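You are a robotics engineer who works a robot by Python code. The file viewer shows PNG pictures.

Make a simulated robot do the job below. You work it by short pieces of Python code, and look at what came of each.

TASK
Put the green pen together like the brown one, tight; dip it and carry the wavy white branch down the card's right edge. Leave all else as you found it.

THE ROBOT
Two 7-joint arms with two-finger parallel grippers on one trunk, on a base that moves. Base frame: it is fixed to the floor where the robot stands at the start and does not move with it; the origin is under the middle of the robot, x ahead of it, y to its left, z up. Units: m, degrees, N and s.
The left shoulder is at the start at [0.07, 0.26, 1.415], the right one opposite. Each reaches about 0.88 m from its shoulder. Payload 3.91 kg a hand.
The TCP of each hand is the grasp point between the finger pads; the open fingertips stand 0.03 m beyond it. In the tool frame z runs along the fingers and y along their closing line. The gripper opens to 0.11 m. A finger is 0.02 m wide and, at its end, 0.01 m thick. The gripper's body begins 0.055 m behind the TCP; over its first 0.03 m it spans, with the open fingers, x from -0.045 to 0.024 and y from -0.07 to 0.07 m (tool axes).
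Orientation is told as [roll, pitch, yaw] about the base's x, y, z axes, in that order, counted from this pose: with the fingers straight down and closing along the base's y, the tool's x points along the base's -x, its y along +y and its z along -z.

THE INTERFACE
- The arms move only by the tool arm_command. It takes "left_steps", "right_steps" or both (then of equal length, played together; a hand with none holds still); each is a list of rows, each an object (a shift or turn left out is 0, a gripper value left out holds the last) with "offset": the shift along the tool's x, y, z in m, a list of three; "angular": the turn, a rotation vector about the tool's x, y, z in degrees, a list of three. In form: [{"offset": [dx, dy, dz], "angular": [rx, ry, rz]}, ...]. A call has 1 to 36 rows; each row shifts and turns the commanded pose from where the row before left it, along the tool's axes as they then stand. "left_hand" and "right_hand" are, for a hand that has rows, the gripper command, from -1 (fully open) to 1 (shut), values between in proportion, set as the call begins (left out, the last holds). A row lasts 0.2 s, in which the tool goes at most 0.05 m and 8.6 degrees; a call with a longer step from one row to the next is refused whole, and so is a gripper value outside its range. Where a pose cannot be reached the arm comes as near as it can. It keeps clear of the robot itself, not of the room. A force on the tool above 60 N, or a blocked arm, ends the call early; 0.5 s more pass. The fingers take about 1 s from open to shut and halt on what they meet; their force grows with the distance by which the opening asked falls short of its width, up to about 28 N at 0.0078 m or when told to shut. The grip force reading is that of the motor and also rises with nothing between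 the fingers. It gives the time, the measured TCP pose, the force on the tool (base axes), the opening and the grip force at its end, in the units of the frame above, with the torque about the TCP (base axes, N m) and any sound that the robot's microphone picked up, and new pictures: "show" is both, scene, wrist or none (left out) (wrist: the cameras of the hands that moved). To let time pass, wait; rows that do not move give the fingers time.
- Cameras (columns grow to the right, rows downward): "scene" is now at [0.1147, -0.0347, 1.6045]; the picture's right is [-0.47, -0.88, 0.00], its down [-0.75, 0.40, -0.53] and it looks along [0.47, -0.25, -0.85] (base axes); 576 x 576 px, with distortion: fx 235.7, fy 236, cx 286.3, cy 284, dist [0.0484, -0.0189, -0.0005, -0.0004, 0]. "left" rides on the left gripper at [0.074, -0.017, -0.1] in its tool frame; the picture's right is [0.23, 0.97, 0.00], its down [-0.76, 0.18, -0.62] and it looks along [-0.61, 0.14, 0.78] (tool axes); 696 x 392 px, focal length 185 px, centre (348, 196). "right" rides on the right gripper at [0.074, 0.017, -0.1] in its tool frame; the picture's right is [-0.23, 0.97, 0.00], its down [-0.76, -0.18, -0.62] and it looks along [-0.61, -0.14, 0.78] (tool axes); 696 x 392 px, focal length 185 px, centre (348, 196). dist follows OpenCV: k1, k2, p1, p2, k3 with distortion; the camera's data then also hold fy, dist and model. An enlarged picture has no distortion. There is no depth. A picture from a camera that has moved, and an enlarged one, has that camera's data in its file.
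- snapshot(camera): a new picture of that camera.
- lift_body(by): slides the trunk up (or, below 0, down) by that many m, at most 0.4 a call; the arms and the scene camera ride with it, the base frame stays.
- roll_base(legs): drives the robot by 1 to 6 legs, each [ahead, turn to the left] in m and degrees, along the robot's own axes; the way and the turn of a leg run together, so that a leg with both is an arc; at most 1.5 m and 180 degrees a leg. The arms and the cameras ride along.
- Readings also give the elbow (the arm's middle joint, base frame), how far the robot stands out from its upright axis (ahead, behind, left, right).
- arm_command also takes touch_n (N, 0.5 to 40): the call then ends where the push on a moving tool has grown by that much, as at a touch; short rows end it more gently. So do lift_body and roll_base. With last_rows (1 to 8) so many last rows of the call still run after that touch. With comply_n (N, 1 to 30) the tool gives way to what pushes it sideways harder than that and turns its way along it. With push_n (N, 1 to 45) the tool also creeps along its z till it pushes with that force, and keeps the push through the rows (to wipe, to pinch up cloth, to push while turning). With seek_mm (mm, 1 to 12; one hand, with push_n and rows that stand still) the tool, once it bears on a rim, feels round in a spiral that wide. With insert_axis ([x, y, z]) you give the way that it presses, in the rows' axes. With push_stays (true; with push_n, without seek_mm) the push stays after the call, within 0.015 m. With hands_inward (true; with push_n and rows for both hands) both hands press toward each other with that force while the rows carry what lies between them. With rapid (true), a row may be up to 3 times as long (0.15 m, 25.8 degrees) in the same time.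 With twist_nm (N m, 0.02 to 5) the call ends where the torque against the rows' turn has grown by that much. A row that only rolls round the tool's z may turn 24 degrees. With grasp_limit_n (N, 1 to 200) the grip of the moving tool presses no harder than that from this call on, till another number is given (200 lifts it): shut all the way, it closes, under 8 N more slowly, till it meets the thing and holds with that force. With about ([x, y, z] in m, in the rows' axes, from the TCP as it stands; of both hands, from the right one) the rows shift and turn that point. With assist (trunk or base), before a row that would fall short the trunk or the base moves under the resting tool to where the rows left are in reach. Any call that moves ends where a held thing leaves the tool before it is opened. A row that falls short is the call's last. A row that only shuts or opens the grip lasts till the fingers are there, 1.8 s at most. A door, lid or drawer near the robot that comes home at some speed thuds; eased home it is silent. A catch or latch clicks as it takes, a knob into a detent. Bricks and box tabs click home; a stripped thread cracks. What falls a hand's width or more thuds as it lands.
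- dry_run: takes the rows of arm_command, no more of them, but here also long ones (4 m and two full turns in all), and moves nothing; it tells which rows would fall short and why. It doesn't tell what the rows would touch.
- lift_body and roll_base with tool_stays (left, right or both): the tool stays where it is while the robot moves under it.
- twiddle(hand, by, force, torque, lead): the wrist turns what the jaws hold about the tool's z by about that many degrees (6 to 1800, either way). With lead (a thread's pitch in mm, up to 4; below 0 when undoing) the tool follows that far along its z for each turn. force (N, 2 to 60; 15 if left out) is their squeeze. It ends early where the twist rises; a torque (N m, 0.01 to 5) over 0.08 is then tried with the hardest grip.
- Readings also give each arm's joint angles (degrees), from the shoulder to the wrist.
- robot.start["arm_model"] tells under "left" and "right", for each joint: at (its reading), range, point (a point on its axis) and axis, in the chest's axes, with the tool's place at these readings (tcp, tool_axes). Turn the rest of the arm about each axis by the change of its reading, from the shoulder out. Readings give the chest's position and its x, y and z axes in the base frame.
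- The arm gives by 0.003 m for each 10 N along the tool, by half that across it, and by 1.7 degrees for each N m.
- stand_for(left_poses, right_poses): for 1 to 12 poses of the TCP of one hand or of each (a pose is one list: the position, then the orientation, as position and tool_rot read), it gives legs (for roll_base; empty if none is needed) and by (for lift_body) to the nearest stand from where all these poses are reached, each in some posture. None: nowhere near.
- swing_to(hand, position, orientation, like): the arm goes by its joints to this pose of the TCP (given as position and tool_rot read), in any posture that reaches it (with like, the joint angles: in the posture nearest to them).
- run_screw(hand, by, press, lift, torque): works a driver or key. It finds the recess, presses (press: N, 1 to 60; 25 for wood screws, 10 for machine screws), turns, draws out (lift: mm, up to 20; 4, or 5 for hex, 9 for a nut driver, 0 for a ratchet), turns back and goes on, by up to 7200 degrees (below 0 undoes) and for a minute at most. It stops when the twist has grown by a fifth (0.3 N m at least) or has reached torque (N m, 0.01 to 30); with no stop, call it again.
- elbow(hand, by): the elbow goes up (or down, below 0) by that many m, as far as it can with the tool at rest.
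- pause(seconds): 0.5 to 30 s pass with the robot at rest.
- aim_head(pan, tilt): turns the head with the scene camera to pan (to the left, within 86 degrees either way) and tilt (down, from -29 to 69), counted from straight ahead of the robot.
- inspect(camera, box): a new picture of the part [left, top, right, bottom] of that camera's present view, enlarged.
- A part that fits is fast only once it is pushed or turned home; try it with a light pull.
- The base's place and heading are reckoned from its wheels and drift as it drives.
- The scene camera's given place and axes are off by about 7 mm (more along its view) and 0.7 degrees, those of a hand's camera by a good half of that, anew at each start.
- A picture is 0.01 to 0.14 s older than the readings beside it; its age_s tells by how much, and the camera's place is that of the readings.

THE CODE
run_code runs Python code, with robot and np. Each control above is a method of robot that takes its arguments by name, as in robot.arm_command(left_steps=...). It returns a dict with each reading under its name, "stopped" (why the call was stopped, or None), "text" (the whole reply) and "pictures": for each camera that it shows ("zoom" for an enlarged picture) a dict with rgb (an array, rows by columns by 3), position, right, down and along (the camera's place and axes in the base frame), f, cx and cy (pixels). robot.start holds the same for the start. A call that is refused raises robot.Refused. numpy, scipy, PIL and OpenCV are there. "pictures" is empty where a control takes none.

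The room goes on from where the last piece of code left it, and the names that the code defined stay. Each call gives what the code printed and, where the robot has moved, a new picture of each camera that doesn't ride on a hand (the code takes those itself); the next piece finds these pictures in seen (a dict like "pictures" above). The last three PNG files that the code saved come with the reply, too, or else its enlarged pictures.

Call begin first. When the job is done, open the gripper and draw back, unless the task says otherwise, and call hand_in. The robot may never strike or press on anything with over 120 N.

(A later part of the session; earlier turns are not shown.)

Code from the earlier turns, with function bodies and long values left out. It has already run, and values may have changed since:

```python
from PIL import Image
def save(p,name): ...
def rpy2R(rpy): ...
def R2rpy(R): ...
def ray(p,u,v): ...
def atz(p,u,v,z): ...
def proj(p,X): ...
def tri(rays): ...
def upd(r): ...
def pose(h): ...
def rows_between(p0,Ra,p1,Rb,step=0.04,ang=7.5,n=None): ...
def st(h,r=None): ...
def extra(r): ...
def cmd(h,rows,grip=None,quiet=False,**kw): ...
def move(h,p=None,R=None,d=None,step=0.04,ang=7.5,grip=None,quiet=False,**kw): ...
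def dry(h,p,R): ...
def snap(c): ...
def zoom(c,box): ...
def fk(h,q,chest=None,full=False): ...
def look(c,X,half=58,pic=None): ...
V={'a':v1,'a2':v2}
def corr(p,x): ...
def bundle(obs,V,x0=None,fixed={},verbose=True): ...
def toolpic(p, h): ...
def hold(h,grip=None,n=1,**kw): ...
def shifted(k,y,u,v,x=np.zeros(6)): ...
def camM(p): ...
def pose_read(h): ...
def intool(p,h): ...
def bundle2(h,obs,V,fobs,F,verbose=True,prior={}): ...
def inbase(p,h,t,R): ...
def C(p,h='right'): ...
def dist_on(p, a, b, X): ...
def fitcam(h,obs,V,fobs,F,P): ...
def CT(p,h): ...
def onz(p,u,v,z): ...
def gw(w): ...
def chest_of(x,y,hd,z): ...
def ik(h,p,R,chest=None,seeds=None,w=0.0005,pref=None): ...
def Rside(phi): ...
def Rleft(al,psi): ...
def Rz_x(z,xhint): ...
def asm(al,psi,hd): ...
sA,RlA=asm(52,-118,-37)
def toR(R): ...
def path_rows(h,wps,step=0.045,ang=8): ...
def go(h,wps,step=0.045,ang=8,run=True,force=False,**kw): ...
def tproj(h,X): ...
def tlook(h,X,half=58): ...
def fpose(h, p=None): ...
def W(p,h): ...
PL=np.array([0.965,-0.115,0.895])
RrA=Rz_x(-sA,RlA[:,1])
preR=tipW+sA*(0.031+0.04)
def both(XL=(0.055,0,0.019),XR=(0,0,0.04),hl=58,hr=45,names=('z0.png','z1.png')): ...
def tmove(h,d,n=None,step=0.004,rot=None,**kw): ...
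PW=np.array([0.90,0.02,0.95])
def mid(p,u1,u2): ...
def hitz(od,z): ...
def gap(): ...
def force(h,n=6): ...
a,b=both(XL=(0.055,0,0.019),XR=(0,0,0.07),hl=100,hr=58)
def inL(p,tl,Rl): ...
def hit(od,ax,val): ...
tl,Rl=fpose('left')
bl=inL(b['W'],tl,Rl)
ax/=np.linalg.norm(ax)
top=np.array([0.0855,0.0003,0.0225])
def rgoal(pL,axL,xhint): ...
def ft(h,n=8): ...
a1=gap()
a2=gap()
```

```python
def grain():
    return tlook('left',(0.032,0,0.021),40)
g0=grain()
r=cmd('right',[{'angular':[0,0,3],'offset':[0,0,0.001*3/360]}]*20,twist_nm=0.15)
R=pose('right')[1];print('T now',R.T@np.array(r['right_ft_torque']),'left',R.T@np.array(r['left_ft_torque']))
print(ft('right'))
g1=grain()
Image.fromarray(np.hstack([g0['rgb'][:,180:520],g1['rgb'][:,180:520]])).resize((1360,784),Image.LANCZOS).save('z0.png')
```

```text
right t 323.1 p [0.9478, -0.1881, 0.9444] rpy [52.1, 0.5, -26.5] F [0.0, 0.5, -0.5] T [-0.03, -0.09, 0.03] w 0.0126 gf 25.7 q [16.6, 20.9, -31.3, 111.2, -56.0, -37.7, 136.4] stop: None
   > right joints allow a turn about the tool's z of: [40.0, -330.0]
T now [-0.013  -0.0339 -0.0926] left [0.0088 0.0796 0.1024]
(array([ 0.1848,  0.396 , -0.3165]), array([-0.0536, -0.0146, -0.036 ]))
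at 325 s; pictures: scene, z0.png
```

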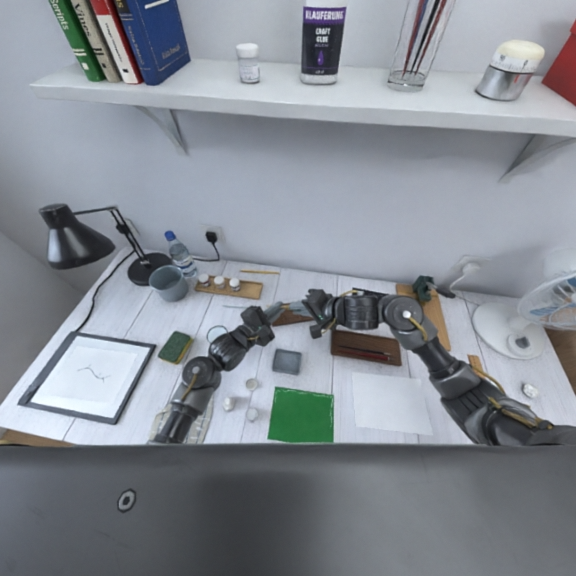

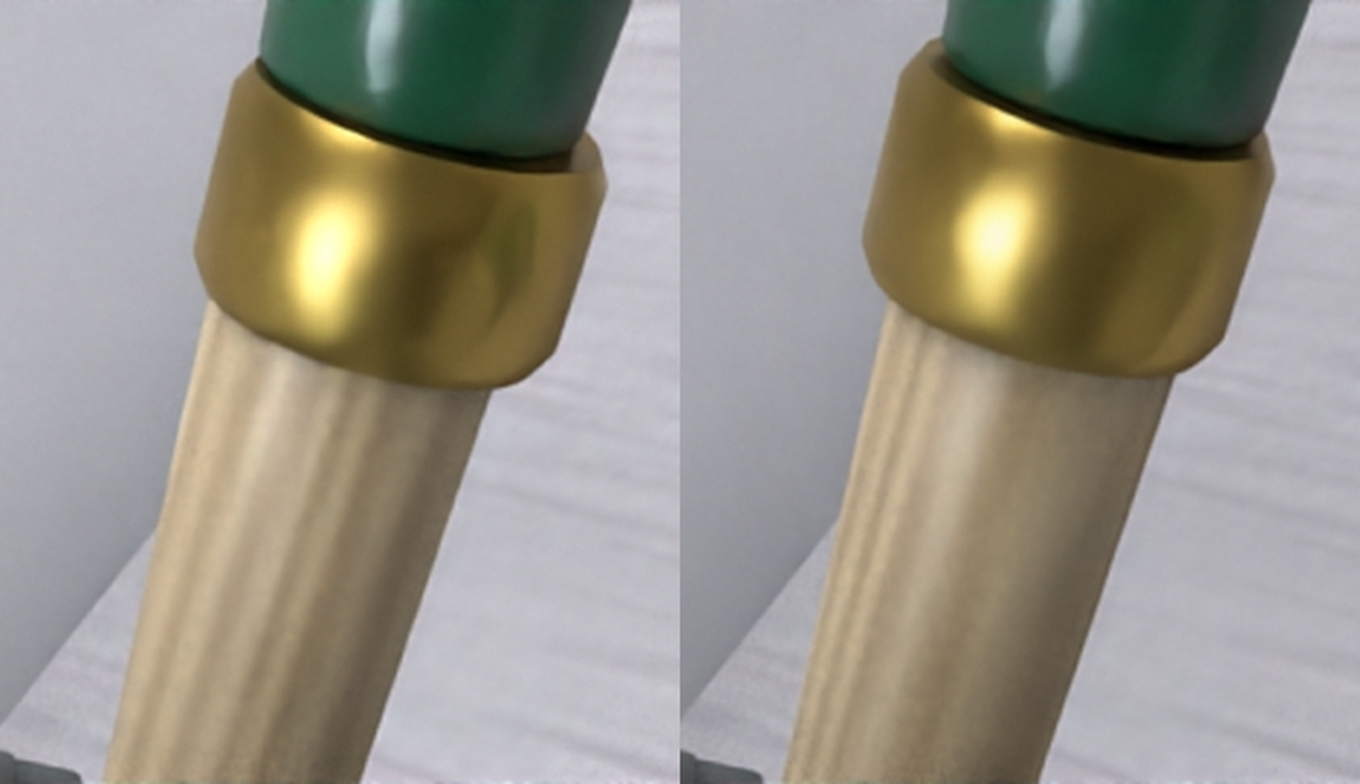

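```python
hold('right',gw(0.026),2,quiet=True)
cmd('right',[{'angular':[0,0,-15]}]*7,quiet=True)
hold('right',1,1,grasp_limit_n=6,quiet=True);hold('right',1,2,grasp_limit_n=200)
g0=grain()
r=cmd('right',[{'angular':[0,0,15]}]*4,twist_nm=0.17)
R=pose('right')[1];print('T now',R.T@np.array(r['right_ft_torque']),'left',R.T@np.array(r['left_ft_torque']))
g1=grain()
Image.fromarray(np.hstack([g0['rgb'][:,180:520],g1['rgb'][:,180:520]])).resize((1360,784),Image.LANCZOS).save('z0.png')
st('left')
```

```text
right t 330.1 p [0.9484, -0.1886, 0.9431] rpy [-17.8, -49.8, 86.0] F [0.9, 0.6, 1.6] T [0.03, -0.04, -0.03] w 0.0124 gf 26.2 q [23.8, 28.5, -46.6, 112.2, -43.7, -35.2, 36.6] stop: None
   > left_mean force: [-1.38, -0.27, -0.68]
   > right_mean force: [1.14, 0.57, 0.5]
   > right joints allow a turn about the tool's z of: [140.0, -220.0]
right t 331.8 p [0.9477, -0.1887, 0.9434] rpy [42.8, -33.2, 4.4] F [0.6, 0.3, -0.3] T [0.0, -0.05, 0.0] w 0.0123 gf 25.0 q [19.3, 24.3, -37.5, 111.7, -51.0, -36.4, 94.2] stop: None
   > right joints allow a turn about the tool's z of: [80.0, -280.0]
T now [ 0.0032 -0.0352 -0.0354] left [ 0.0291 -0.0626  0.0789]
left t 331.8 p [0.9632, -0.1158, 0.8949] rpy [-75.5, 37.9, 62.0] F [-1.1, 0.5, -0.1] T [0.03, 0.01, -0.1] w 0.0084 gf 27.4 q [-6.5, 1.2, -14.7, 96.2, -25.9, -11.3, 128.2] stop: None
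at 332 s; pictures: scene, z0.png
```

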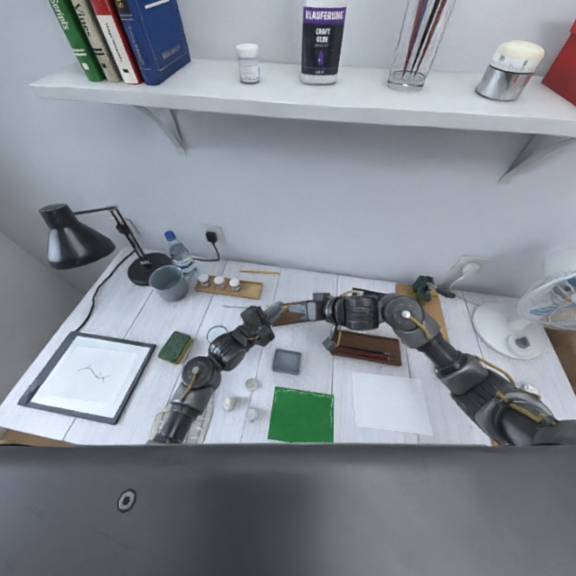

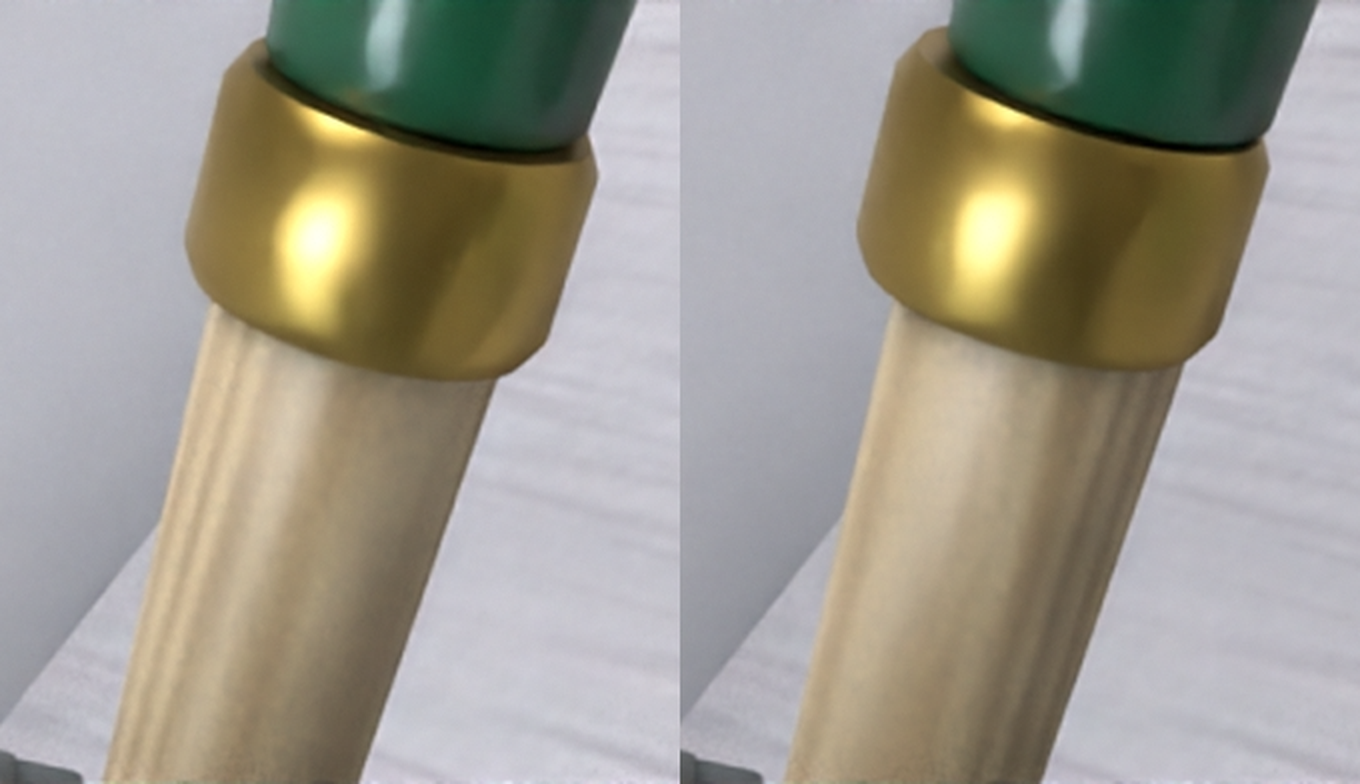

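```python
hold('left',gw(0.02),2,quiet=True)
tmove('left',[0,0,0.010],step=0.003,touch_n=3)
hold('left',1,1,grasp_limit_n=6,quiet=True);hold('left',1,2,grasp_limit_n=200)
hold('right',gw(0.045),2,quiet=True)
tmove('right',[0,0,-0.045],step=0.01,quiet=True)
tl,Rl=fpose('left')
go('right',[(None,Rz_x(-Rl[:,0],Rl[:,1]))])
a,b=both(XL=(0.055,0,0.012),XR=(0,0,0.07),hl=100,hr=58)
```

```text
left t 333.7 p [0.9721, -0.122, 0.8938] rpy [-75.6, 37.9, 62.0] F [-0.3, -1.1, 0.3] T [-0.03, -0.03, 0.0] w 0.0204 gf 0.2 q [-5.3, 0.4, -15.0, 94.5, -25.6, -11.1, 127.6] stop: None
   > left joints allow a turn about the tool's z of: [340.0, -50.0]
left t 335.7 p [0.9726, -0.1222, 0.8935] rpy [-75.4, 38.0, 61.9] F [-0.8, -0.5, 0.3] T [-0.02, -0.02, -0.02] w 0.0086 gf 26.8 q [-5.2, 0.4, -15.0, 94.4, -25.6, -11.1, 127.6] stop: None
   > left_mean force: [-0.84, 0.02, 0.11]
   > right_mean force: [0.51, 0.37, 0.3]
   > left joints allow a turn about the tool's z of: [340.0, -50.0]
right t 339.5 p [0.933, -0.2206, 0.9707] rpy [17.8, -50.1, 39.2] F [0.4, 0.5, 0.6] T [0.0, 0.04, 0.0] w 0.0442 gf 0.1 q [19.7, 30.9, -38.0, 120.6, -52.1, -37.1, 71.5] stop: None
   > right joints allow a turn about the tool's z of: [100.0, -250.0]
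at 340 s; pictures: scene, z0.png, z1.png
```

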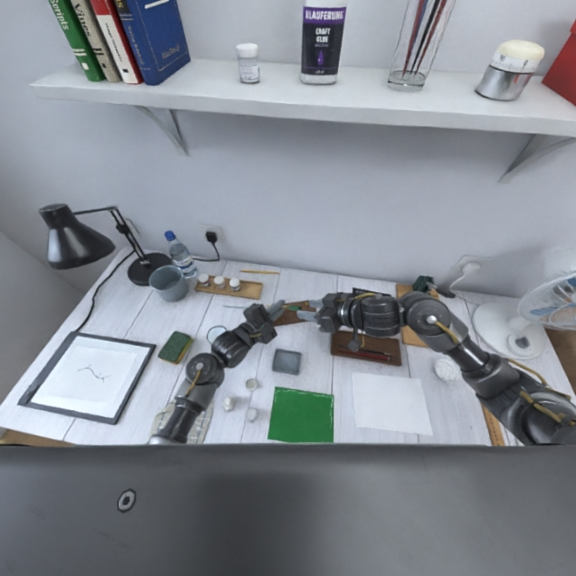

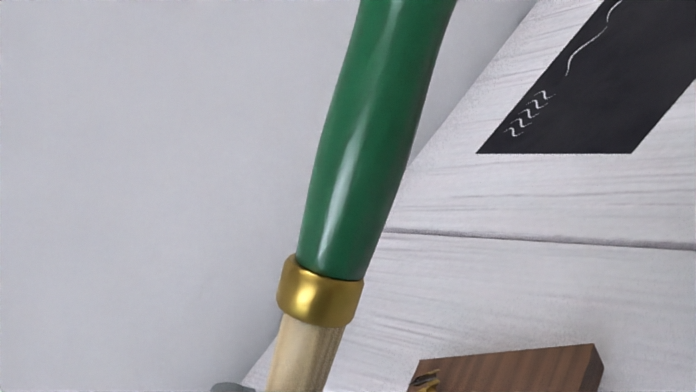

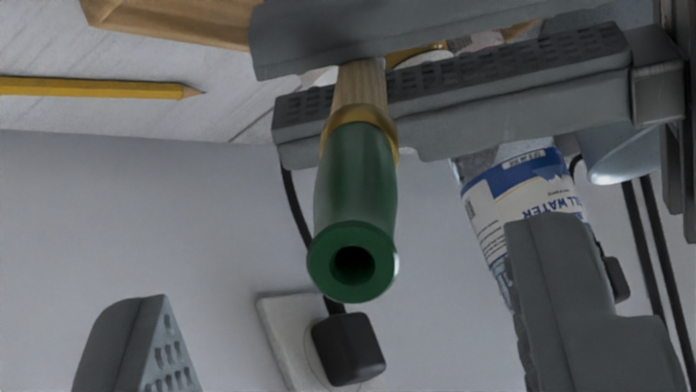

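```python
tl,Rl=fpose('left');bl=inL(b['W'],tl,Rl)
print('top',hit(ray(bl,352,264),1,0)*1000,hit(ray(bl,352,264),0,0.0855)*1000,'tail',hit(mid(bl,(337,65),(385,58)),1,0)*1000)
tmove('right',[0,0,-0.03],step=0.02,quiet=True)
go('left',[(PW,RlA)],step=0.02)
go('right',[([1.03,-0.22,0.92],[0,-20,50]),([1.068,-0.215,0.86],[0,0,103])],grip=gw(0.034))
p1=tlook('right',[0,0,0.08],40);p1['W']=W(p1,'right');save(p1,'z0.png');print(fpose('right')[0])
```

```text
top [84.0956  0.     12.1934] [85.5     0.7197 12.0266] tail [-5.2893  0.     10.3939]
left t 342.7 p [0.8993, 0.0187, 0.9484] rpy [-75.4, 37.9, 62.0] F [0.4, 0.5, 0.3] T [0.01, 0.02, -0.05] w 0.0085 gf 27.3 q [-16.7, 17.9, -2.6, 116.2, -35.1, -8.8, 147.0] stop: None
   > left joints allow a turn about the tool's z of: [330.0, -30.0]
right t 346.1 p [1.0678, -0.2153, 0.8598] rpy [0.1, 0.0, 102.9] F [0.7, 1.0, 0.3] T [-0.01, 0.02, 0.0] w 0.0335 gf 0.1 q [67.9, 0.6, -92.1, 45.3, -72.6, -13.9, 33.8] stop: None
   > right joints allow a turn about the tool's z of: [290.0, -240.0]
[ 1.0679 -0.2155  0.8597]
at 346 s; pictures: scene, z0.png
```

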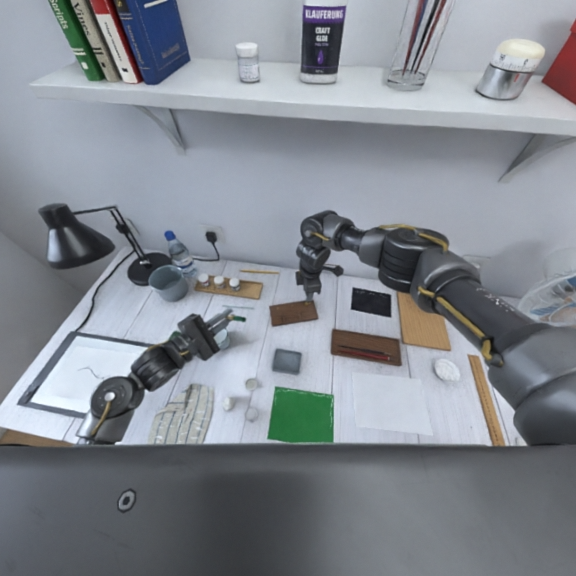

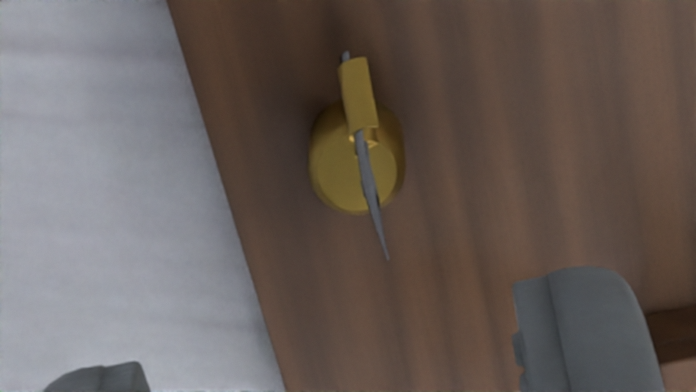

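```python
Pw=p1['W'];b2=C(V['b2']);d2=C(V['d2']);a2=C(V['a2'])
tipX,e=tri([ray(Pw,389,261),ray(b2,373,311),ray(d2,392,276),ray(a2,369,304)]);print('tip',tipX,np.array(e)*1000)
plX,e=tri([ray(Pw,355,171),ray(b2,341,225),ray(d2,350,207),ray(a2,335,278)]);print('plug',plX,np.array(e)*1000)
hX,e=tri([ray(Pw,346,55),ray(b2,224,228),ray(d2,236,36)]);print('heel',hX,np.array(e)*1000)
fX,e=tri([ray(Pw,361,131),ray(b2,274,262),ray(d2,293,122)]);print('front of clamp',fX,np.array(e)*1000)
t,R=fpose('right')
for X in (tipX,plX,hX,fX): print(R.T@(X-plX)*1000)
n=tipX-hX;print(np.linalg.norm(n),np.degrees(np.arccos(n[2]/np.linalg.norm(n))),np.degrees(np.arctan2(n[1],n[0])))
print(atz(p1['T'],355,171,t[2]-0.7745)*1000)
```

```text
tip [ 1.0635 -0.2116  0.7911] [1.033  0.6428 0.7732 0.5935]
plug [ 1.0676 -0.2155  0.7758] [1.5356 1.0228 0.7241 0.4785]
heel [ 1.0685 -0.229   0.7744] [1.2816 0.9834 0.3153]
front of clamp [ 1.0666 -0.2227  0.7811] [1.0985 0.7417 0.408 ]
[ -4.7279   3.1576 -15.2758]
[0. 0. 0.]
[13.3886  2.0805  1.3885]
[ 6.8423  2.6096 -5.2909]
0.024638748341261434 47.39445548142721 106.17158736963934
[ 0.7167  1.0085 85.1742]
at 346 s; pictures: none, as the robot has not moved
```

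```python
r=upd(robot.elbow(hand='right',by=-0.09));st('right')
t,R=fpose('right')
go('right',[(pose('right')[0]+np.array([1.0675,-0.2158,0.825])-t,[0,0,104])],step=0.01)
go('right',[(pose('right')[0]+np.array([0,0,-0.024]),None)],step=0.004,touch_n=3)
p1=tlook('right',[0,0,0.022],45);p1['W']=W(p1,'right');save(p1,'z0.png');print(fpose('right')[0])
```

```text
right t 347.9 p [1.0682, -0.2161, 0.86] rpy [0.3, -0.2, 102.8] F [0.7, 0.9, 0.3] T [0.0, 0.0, -0.01] w 0.0335 gf 0.1 q [48.4, -4.1, -25.6, 39.8, -78.4, -73.2, -0.9] stop: None
right t 349.1 p [1.0676, -0.2158, 0.8241] rpy [-0.2, 0.1, 104.2] F [-0.3, -1.1, 0.3] T [-0.03, -0.02, 0.01] w 0.0335 gf 0.0 q [47.1, -3.2, -31.9, 37.4, -66.7, -67.5, -10.5] stop: None
   > right joints allow a turn about the tool's z of: [230.0, -240.0]
right t 350.9 p [1.0676, -0.2165, 0.8009] rpy [-0.2, 0.1, 104.2] F [-0.5, -0.5, -0.6] T [0.01, 0.01, 0.02] w 0.0335 gf 0.1 q [46.8, -3.4, -35.1, 33.7, -59.5, -63.6, -16.1] stop: None
   > right joints allow a turn about the tool's z of: [190.0, -230.0]
[ 1.0676 -0.2165  0.8014]
at 351 s; pictures: scene, z0.png
```

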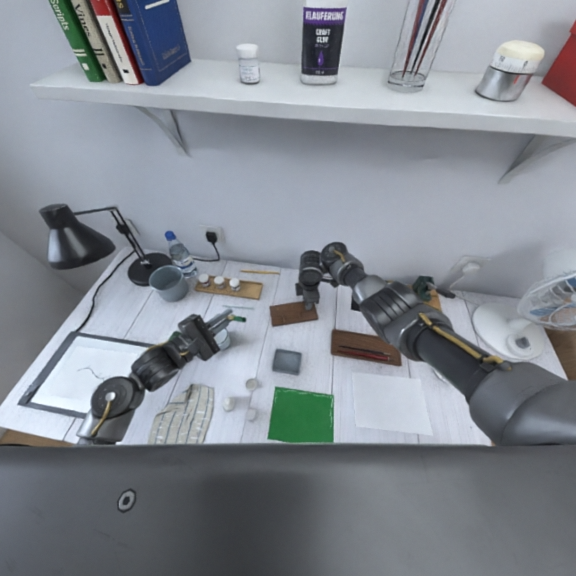

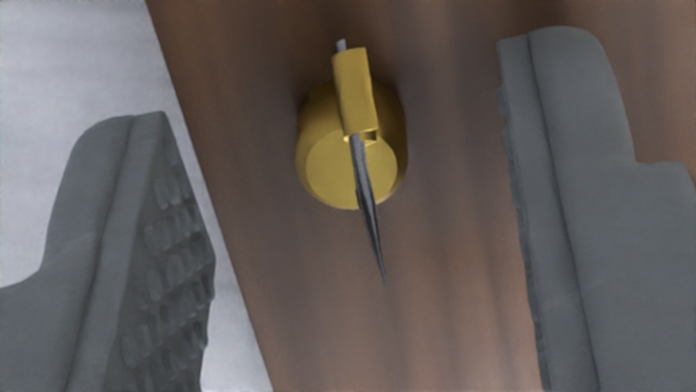

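```python
move('right',d=[0,0,-0.009],step=0.0006,touch_n=2.5)
print(fpose('right')[0],force('right'))
p1=tlook('right',[0,0,0.02],45);p1['W']=W(p1,'right');save(p1,'z0.png')
```

```text
right t 353.7 p [1.0675, -0.2157, 0.7956] rpy [-0.2, 0.1, 104.2] F [-0.6, -0.2, 0.7] T [0.03, 0.02, -0.03] w 0.0338 gf 0.3 q [46.9, -3.7, -35.8, 32.3, -57.6, -62.5, -17.7] stop: stopped in row 11 (right hand): the force on the tool changed by as much as was asked; the commanded pose now lies on the row's line, as far along as the tool got
   > right joints allow a turn about the tool's z of: [190.0, -230.0]
   > stopped in row 11 (right hand): the force on the tool changed by as much as was asked; the commanded pose now lies on the row's line, as far along as the tool got
[ 1.0678 -0.2165  0.7963] [-0.39 -0.38  0.41]
at 355 s; pictures: scene, z0.png
```

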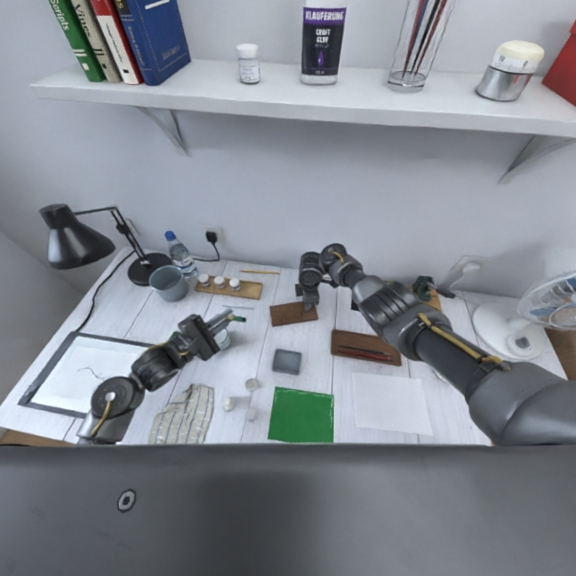

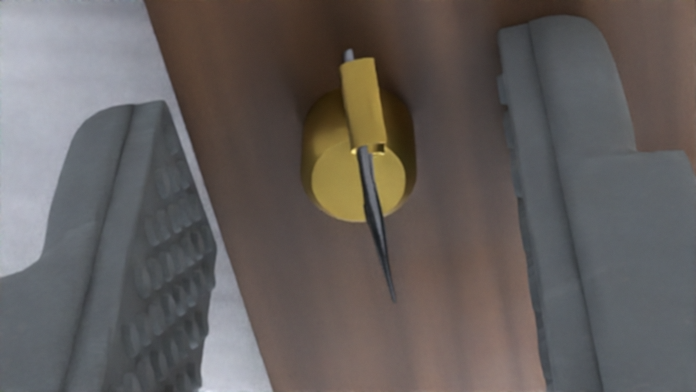

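```python
X=atz(p1['T'],358,181,0.0208);print(X*1000,atz(p1['T'],362,88,0.0303)*1000)
cmd('right',[{'offset':[X[0],X[1],-0.0005]}],quiet=True)
hold('right',1,1,grasp_limit_n=6)
hold('right',1,2,grasp_limit_n=18)
move('right',d=[0,0,0.02],step=0.001,touch_n=6)
p1=tlook('right',[0,0,0.025],45);p1['W']=W(p1,'right');save(p1,'z0.png')
```

```text
[ 0.9793  1.2166 20.8   ] [ 6.0321  2.7962 30.3   ]
right t 358.0 p [1.0661, -0.217, 0.7953] rpy [-0.2, 0.2, 104.2] F [-0.6, -0.3, 1.2] T [0.0, 0.02, -0.03] w 0.0113 gf 5.7 q [46.7, -3.5, -35.7, 32.9, -58.1, -62.8, -17.1] stop: None
   > left_mean force: [0.1, 0.03, -0.21]
   > right_mean force: [0.05, 0.07, -0.06]
   > right joints allow a turn about the tool's z of: [190.0, -230.0]
right t 358.5 p [1.0662, -0.2169, 0.7953] rpy [-0.1, 0.2, 104.2] F [0.2, -0.5, 0.6] T [-0.03, 0.01, 0.01] w 0.0111 gf 15.4 q [46.8, -3.6, -35.7, 32.8, -58.1, -62.8, -17.2] stop: None
   > left_mean force: [-0.18, 0.09, -0.46]
   > right_mean force: [-0.16, -0.14, 0.57]
   > right joints allow a turn about the tool's z of: [190.0, -230.0]
right t 363.1 p [1.0672, -0.2178, 0.8176] rpy [-0.2, 0.2, 104.2] F [-0.7, 0.2, 0.5] T [0.01, -0.01, 0.0] w 0.0111 gf 15.4 q [46.9, -3.2, -33.0, 36.6, -64.9, -66.4, -11.8] stop: None
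   > right joints allow a turn about the tool's z of: [220.0, -230.0]
at 363 s; pictures: scene, z0.png
```

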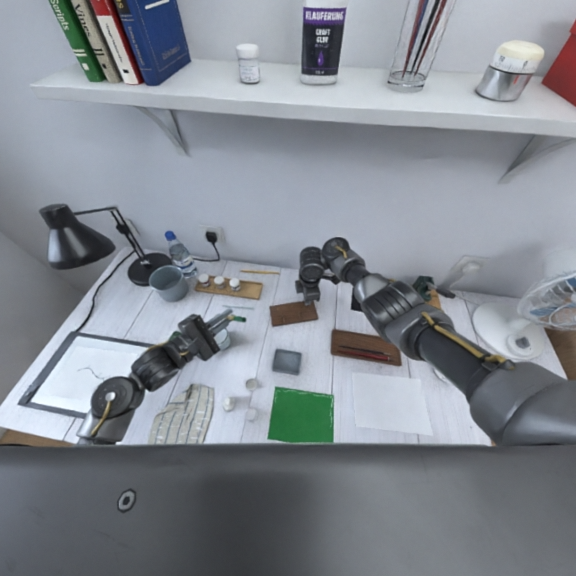

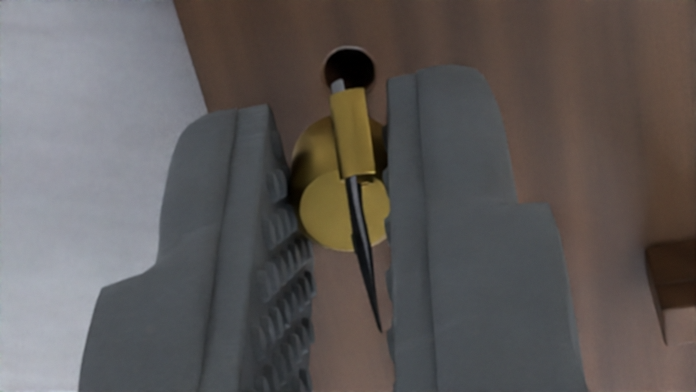

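```python
move('right',d=[0,0,0.03],step=0.01,quiet=True)
ok=go('right',[([1.03,-0.23,0.93],[0,-25,60]),(preR+0.06*sA,RrA)])
r=upd(robot.elbow(hand='right',by=-0.08));st('right');print(r['right_elbow'])
PL2=PL+0.008*RlA[:,2]
go('left',[(PL2,RlA)],step=0.02)
ax=np.array([1,0,0.02]);ax/=np.linalg.norm(ax)
go('right',[rgoal(np.array([0.15,0.035,0.012]),ax,[0,1,0])],step=0.02)
go('right',[rgoal(np.array([0.108,0.035,0.012]),ax,[0,1,0])],step=0.008,touch_n=3)
a,b=both(XL=(0.072,0.033,0.012),XR=(0,0,0.025),hl=58,hr=45)
```

```text
right t 368.7 p [0.9138, -0.2525, 1.0022] rpy [17.7, -49.7, 39.1] F [-0.5, 0.1, 0.2] T [-0.01, -0.01, -0.01] w 0.0111 gf 15.6 q [36.8, 46.9, -64.0, 129.6, -35.1, -35.4, 83.1] stop: None
   > right joints allow a turn about the tool's z of: [90.0, -250.0]
right t 369.9 p [0.9113, -0.253, 1.0034] rpy [17.6, -49.8, 39.2] F [-0.9, -0.6, 0.1] T [-0.01, 0.01, -0.02] w 0.0111 gf 15.5 q [19.4, 35.5, -33.2, 129.4, -60.1, -36.0, 81.7] stop: None
[0.7123, -0.6265, 1.0529]
left t 372.2 p [0.9739, -0.1209, 0.8915] rpy [-75.3, 37.9, 61.9] F [-0.2, -0.5, -0.9] T [0.0, 0.0, 0.01] w 0.0087 gf 27.6 q [-5.3, 0.1, -14.5, 93.9, -26.0, -10.8, 127.1] stop: None
   > left joints allow a turn about the tool's z of: [340.0, -50.0]
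right t 373.1 p [0.9111, -0.2468, 0.9538] rpy [19.5, -49.9, 39.0] F [0.7, -0.1, 0.1] T [0.05, 0.01, 0.02] w 0.0111 gf 15.9 q [12.4, 32.9, -32.3, 121.5, -52.3, -32.9, 66.4] stop: None
   > right joints allow a turn about the tool's z of: [110.0, -240.0]
right t 375.2 p [0.9239, -0.2144, 0.9273] rpy [18.9, -49.6, 39.0] F [0.3, 0.3, 0.1] T [0.04, 0.0, -0.02] w 0.0111 gf 15.7 q [12.5, 27.1, -34.5, 114.5, -48.3, -35.2, 58.9] stop: None
   > right joints allow a turn about the tool's z of: [120.0, -240.0]
at 375 s; pictures: scene, z0.png, z1.png
```

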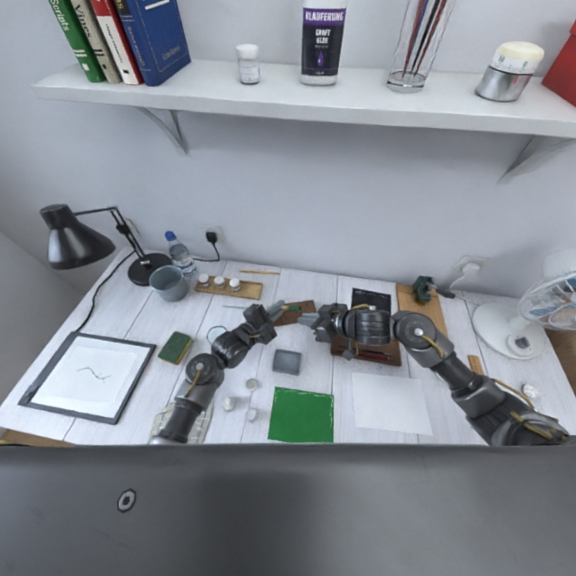

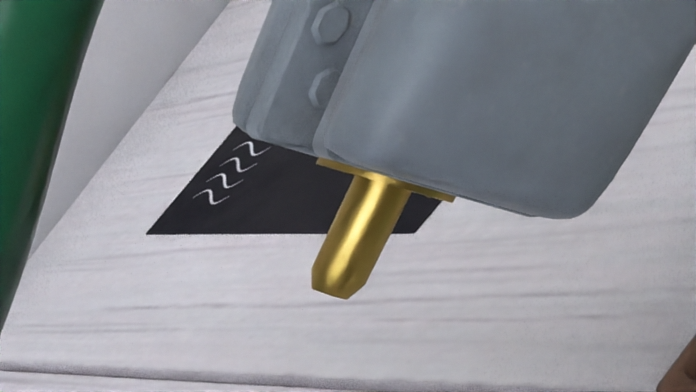

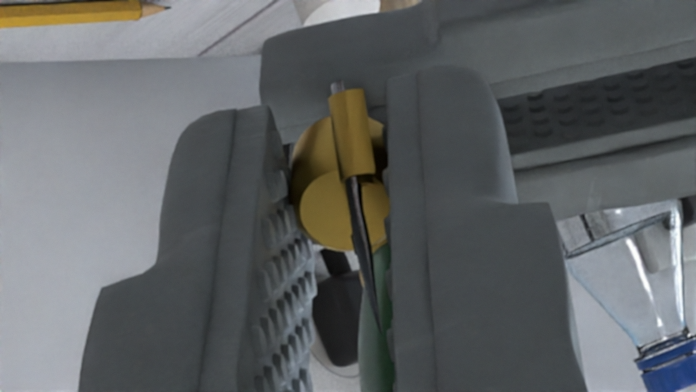

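```python
tr,Rr=fpose('right');tl,Rl=fpose('left');ar=inL(a['W'],tr,Rr)
pt=hit(ray(ar,331,292),1,0);pb_=hit(mid(ar,(354,176),(410,190)),1,0);pm=hit(mid(ar,(313,266),(366,283)),1,0)
print('peg tip',pt*1000,'near tip',pm*1000,'base',pb_*1000,'dia',dist_on(ar,(354,176),(410,190),pb_))
print('plug bottom',hit(mid(ar,(317,162),(453,200)),1,0)*1000)
print('finger corners',hit(ray(ar,316,152),1,0.0056)*1000,hit(ray(ar,236,122),1,-0.0056)*1000,hit(ray(ar,580,214),1,0.0156)*1000)
print('top',hit(ray(b['T'],345,210),1,0)*1000,atz(b['T'],345,210,0.0208)*1000)
print(Rl.T@(tr-tl)*1000)
```

```text
peg tip [-1.1035  0.     42.0154] near tip [-1.1115  0.     40.5692] base [-1.2441 -0.     33.4355] dia 4.919338100869444
plug bottom [-1.1481  0.     33.2477]
finger corners [-10.2079   5.6     32.6755] [-13.4115  -5.6     32.1216] [ 6.6752 15.6    31.9783]
top [ 1.1245  0.     20.5033] [ 0.9456 -0.0445 20.8   ]
[106.9884  35.5398  10.5446]
at 375 s; pictures: none, as the robot has not moved
```

```python
top=np.array([0.0848,0.0004,0.0121]);xh=np.array([0,0.766,0.643])
tmove('right',[0,0,-0.04],step=0.01,quiet=True)
go('right',[rgoal(top+0.062*ax+0.0005*xh,ax,xh)],step=0.012)
go('right',[rgoal(top+0.045*ax+0.0005*xh,ax,xh)],step=0.004,touch_n=3)
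a,b=both(XL=(0.085,0,0.012),XR=(0,0,0.038),hl=58,hr=40)
tr,Rr=fpose('right');tl,Rl=fpose('left');print(Rl.T@(tr-tl)*1000)
s_=look('scene',tl+Rl@top,24);save(s_,'z2.png')
```

```text
right t 378.0 p [0.9286, -0.2297, 0.9773] rpy [-28.6, -46.0, 100.7] F [-0.5, -0.6, -0.3] T [-0.01, -0.02, 0.05] w 0.0111 gf 15.4 q [19.8, 32.5, -36.9, 121.7, -53.9, -34.7, 33.1] stop: None
   > right joints allow a turn about the tool's z of: [140.0, -210.0]
right t 379.5 p [0.9357, -0.2191, 0.9682] rpy [-28.5, -46.3, 100.1] F [-0.2, -0.3, 0.0] T [0.03, -0.01, -0.05] w 0.0111 gf 15.7 q [19.4, 30.4, -37.4, 118.9, -52.1, -35.4, 30.1] stop: None
   > right joints allow a turn about the tool's z of: [140.0, -210.0]
[129.8989   1.1251  14.7358]
at 379 s; pictures: scene, z0.png, z1.png, z2.png
```

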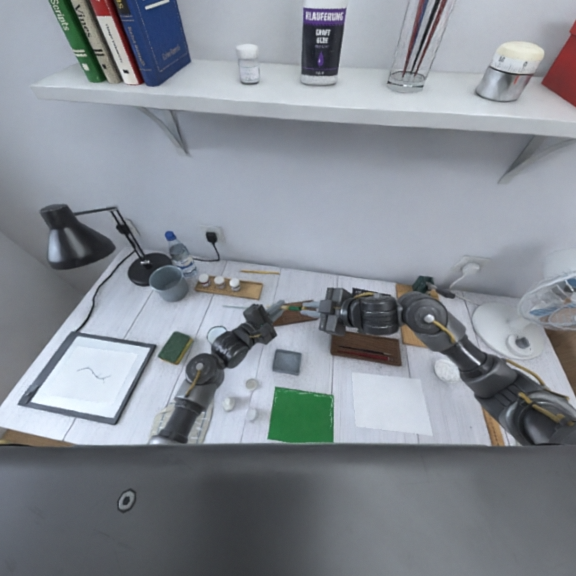

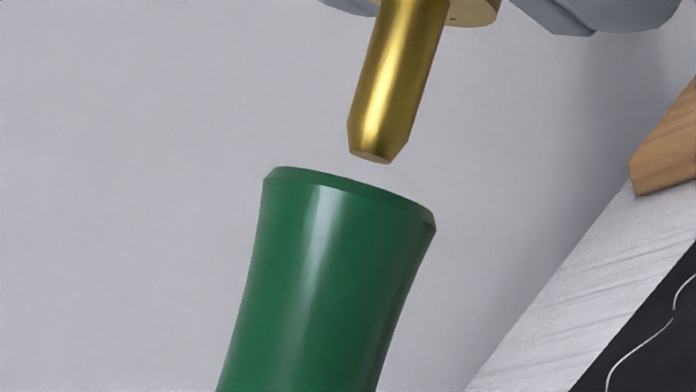

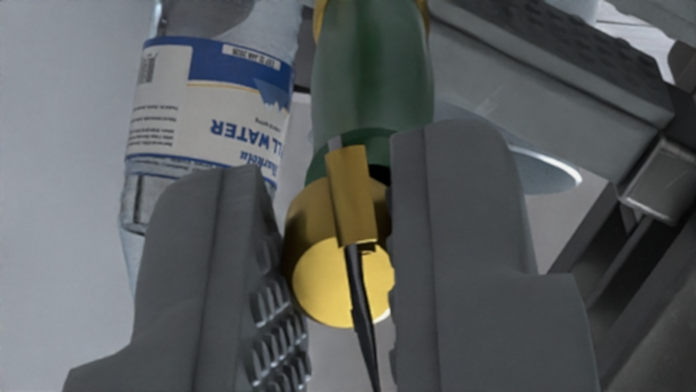

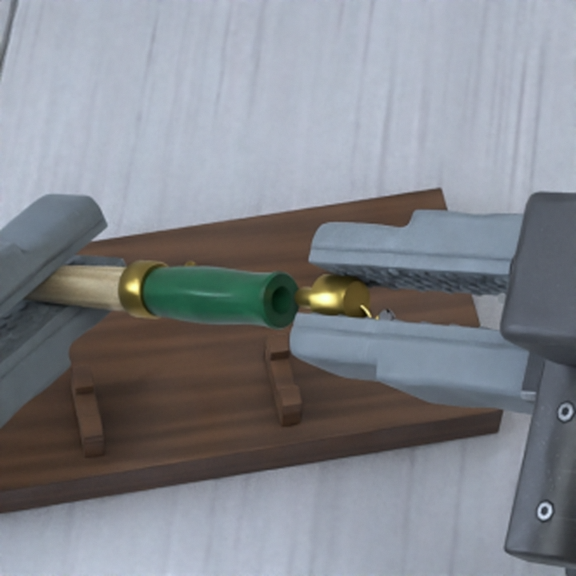

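```python
g1=hitz(mid(a['T'],(263,180),(437,227)),0.0121);g2=hitz(mid(a['T'],(217,388),(377,391)),0.0121)
k1=hitz(mid(a['T'],(347,122),(411,138)),0.0121);k2=hitz(mid(a['T'],(380,3),(446,18)),0.0121)
print(g1*1000,g2*1000,k1*1000,k2*1000)
br=b['T']
for z in (0.060,0.065,0.070): print('belly in R',hitz(mid(br,(312,85),(434,78)),z)*1000)
for z in (0.042,0.044): print('top in R',hitz(ray(br,372,128),z)*1000,hitz(ray(br,305,180),z)*1000)
print(Rr.T@Rl)
```

```text
[84.6212  0.3429 12.1   ] [72.645   0.3738 12.1   ] [88.9776  0.8994 12.1   ] [95.3193  0.8234 12.1   ]
belly in R [ 1.1048  2.9215 60.    ]
belly in R [-1.1753  2.4448 65.    ]
belly in R [-3.4555  1.9681 70.    ]
top in R [ 4.5971  3.4855 42.    ] [ 0.5697 -4.2662 42.    ]
top in R [ 3.6195  3.2788 44.    ] [-0.4639 -4.5806 44.    ]
[[-0.0141  0.7671  0.6414]
 [ 0.0104  0.6416 -0.767 ]
 [-0.9998 -0.0042 -0.0171]]
at 379 s; pictures: none, as the robot has not moved
```

```python
move('right',d=Rl@np.array([-0.002,-0.0009,-0.0027]),step=0.002,quiet=True)
a,b=both(XL=(0.085,0,0.012),XR=(0,0,0.038),hl=58,hr=40)
tr,Rr=fpose('right');tl,Rl=fpose('left');print(Rl.T@(tr-tl)*1000)
s_=look('scene',tl+Rl@top,16);save(s_,'z2.png')
```

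```text
[127.5181   0.8687  10.7551]
at 380 s; pictures: scene, z0.png, z1.png, z2.png
```

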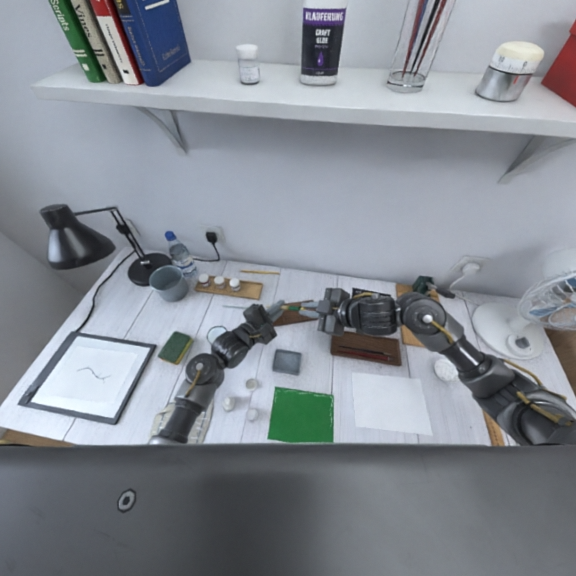

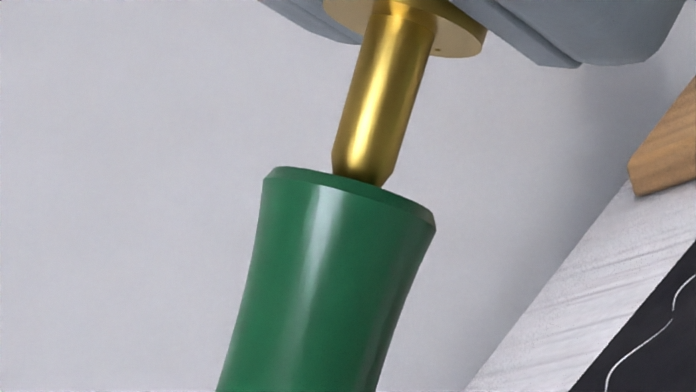

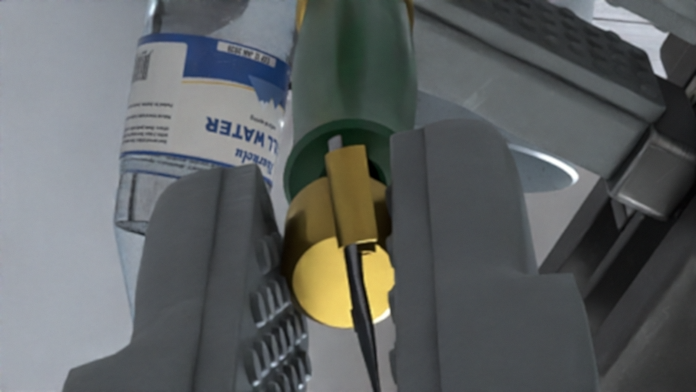

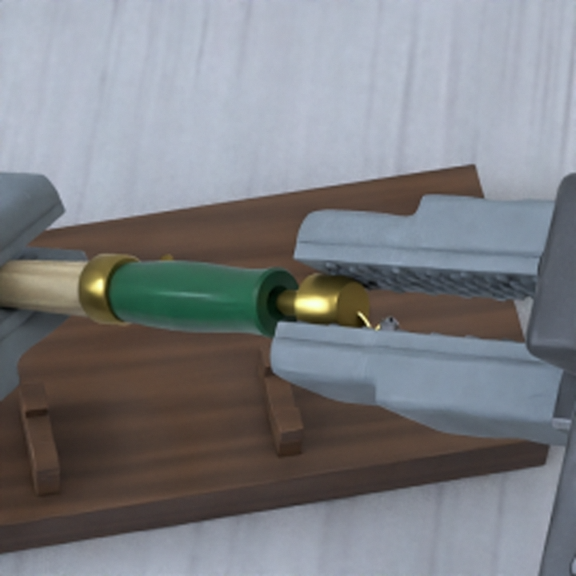

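```python
hold('right',1,2,grasp_limit_n=200,quiet=True)
tmove('right',[0,0,0.011],step=0.0005,touch_n=4)
a,b=both(XL=(0.085,0,0.012),XR=(0,0,0.038),hl=58,hr=40)
print(ft('right',4))
```

```text
right t 385.5 p [0.9384, -0.2084, 0.9608] rpy [-27.9, -46.3, 99.6] F [-1.6, -1.7, 2.9] T [0.0, -0.01, 0.02] w 0.0105 gf 28.2 q [19.7, 28.7, -38.2, 116.9, -51.5, -35.9, 29.1] stop: None
   > right joints allow a turn about the tool's z of: [150.0, -210.0]
   > heard: snap
(array([-0.388 ,  0.1667, -3.6374]), array([ 0.0055, -0.022 , -0.003 ]))
at 387 s; pictures: scene, z0.png, z1.png
```

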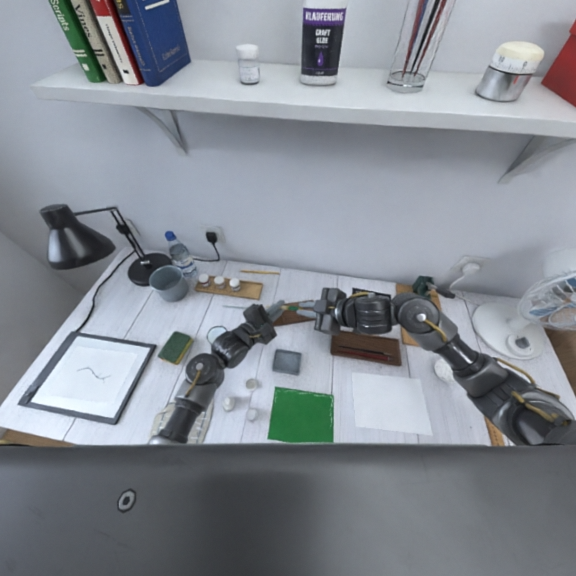

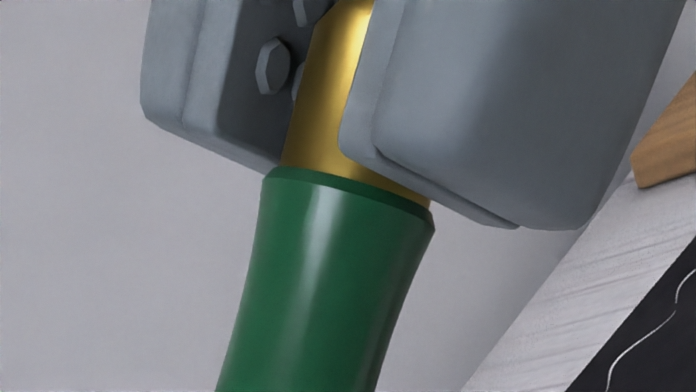

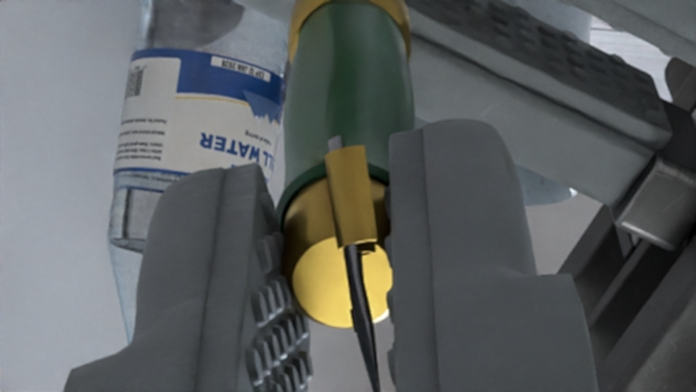

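```python
tmove('right',[0,0,0.004],step=0.0005,touch_n=6)
print(ft('right',3))
tmove('right',[0,0,-0.004],step=0.001,quiet=True)
print(ft('right',3))
for i in range(5):
    tmove('right',[0,0,-0.001],step=0.0005,quiet=True)
    f,T=ft('right',3);print(f)
    if f[2]>2.0: break
a,b=both(XL=(0.085,0,0.012),XR=(0,0,0.038),hl=58,hr=40)
```

```text
right t 388.6 p [0.9389, -0.208, 0.9595] rpy [-27.8, -46.4, 99.8] F [-4.4, -6.3, 6.3] T [0.03, 0.05, 0.04] w 0.0105 gf 27.6 q [19.3, 27.9, -37.1, 116.4, -52.3, -35.9, 28.4] stop: None
   > right joints allow a turn about the tool's z of: [150.0, -210.0]
(array([-0.4848,  0.766 , -8.8895]), array([-0.0568, -0.0434,  0.0086]))
(array([-0.1075,  0.0778, -3.9702]), array([-0.0224, -0.0133,  0.0008]))
[-0.2876  0.0885 -2.3432]
[0.0866 0.8437 0.2153]
[-0.0999  1.1991  2.0331]
at 396 s; pictures: scene, z0.png, z1.png
```

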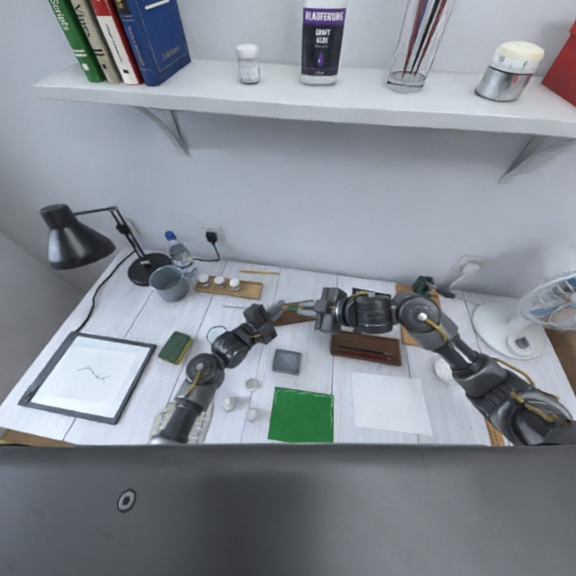

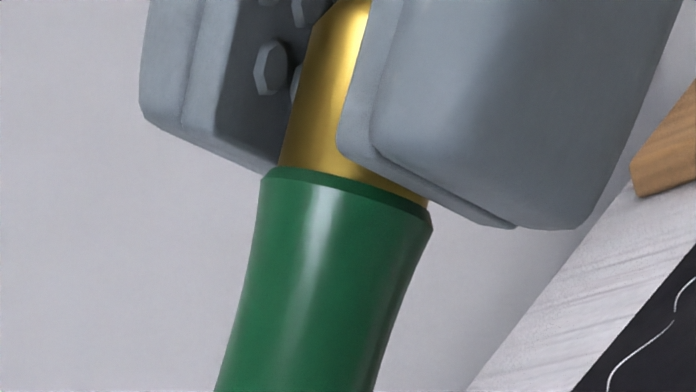

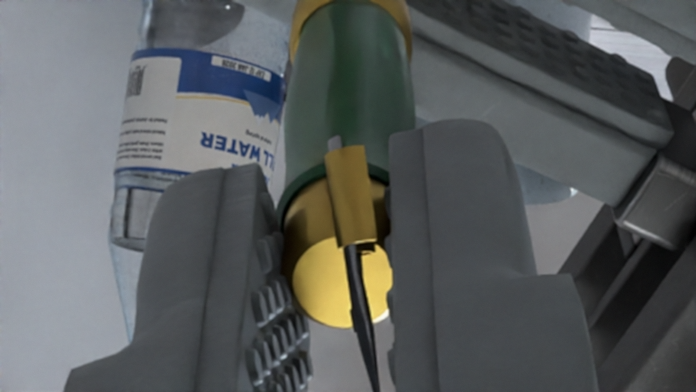

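```python
tmove('right',[0,0,0.0012],step=0.001,quiet=True)
hold('right',gw(0.05),2,quiet=True)
tmove('right',[0,0,-0.05],step=0.008,quiet=True)
tr,Rr=fpose('right');tl,Rl=fpose('left');print(Rl.T@(tr-tl)*1000)
s_=look('scene',tl+Rl@np.array([0.03,0,0.012]),40);save(s_,'z0.png')
b=tlook('right',(0,0,0.07),40);b['W']=W(b,'right');save(b,'z1.png')
```

```text
[167.6819  -1.0962  13.1535]
at 400 s; pictures: scene, z0.png, z1.png
```

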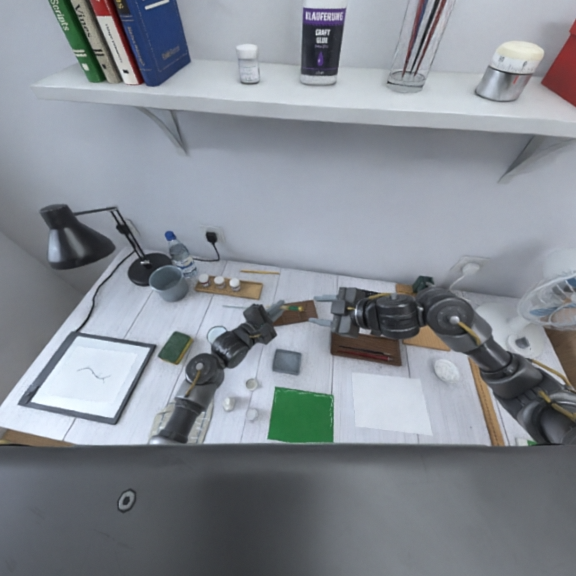

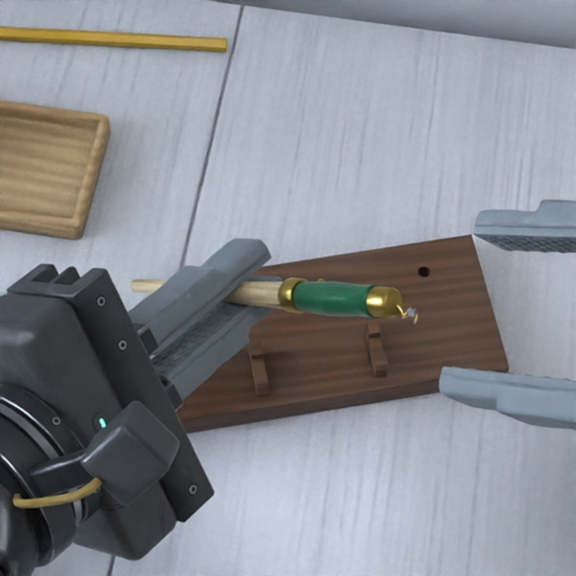

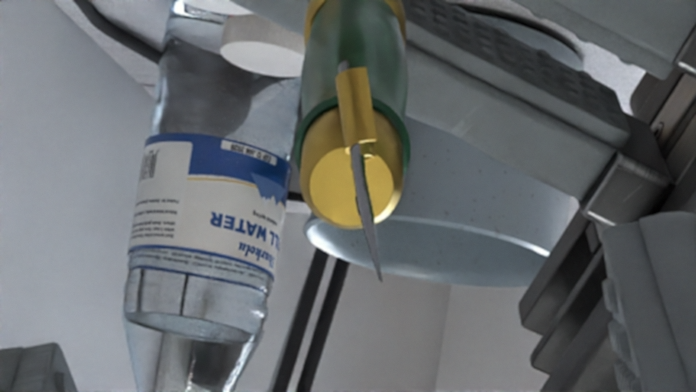

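```python
tmove('right',[0,0,-0.03],step=0.02,quiet=True)
go('right',[([0.96,-0.36,0.95],[0,-35,5])])
r=upd(robot.lift_body(by=0.055))
r=upd(robot.roll_base(legs=[[-0.10,0],[0,-15],[-0.245,0],[0,7.5]]));st('left');st('right');extra(r);print(r['robot x, y, heading'],r['chest position'])
```

```text
right t 403.2 p [0.9608, -0.3615, 0.9484] rpy [0.4, -35.1, 4.9] F [-0.7, 0.3, -0.8] T [-0.01, 0.01, -0.03] w 0.0497 gf 0.1 q [61.7, 36.1, -90.0, 124.5, -84.5, -63.3, 173.3] stop: None
   > right joints allow a turn about the tool's z of: [0.0, -350.0]
left t 409.0 p [0.635, -0.14, 0.9475] rpy [-75.4, 38.0, 54.9] F [-0.1, -0.3, -1.0] T [-0.01, -0.03, 0.03] w 0.0087 gf 27.6 q [-5.5, 0.1, -14.5, 94.2, -26.0, -11.0, 127.2] stop: None
right t 409.0 p [0.5953, -0.3754, 1.0036] rpy [0.2, -35.1, -1.9] F [0.6, 0.1, 0.0] T [0.0, 0.01, -0.01] w 0.0497 gf 0.1 q [61.3, 36.3, -89.7, 124.2, -83.8, -63.3, 172.2] stop: None
[0.1463, -0.136, -3.2] [0.1468, -0.1328, 1.4011]
at 409 s; pictures: scene
```

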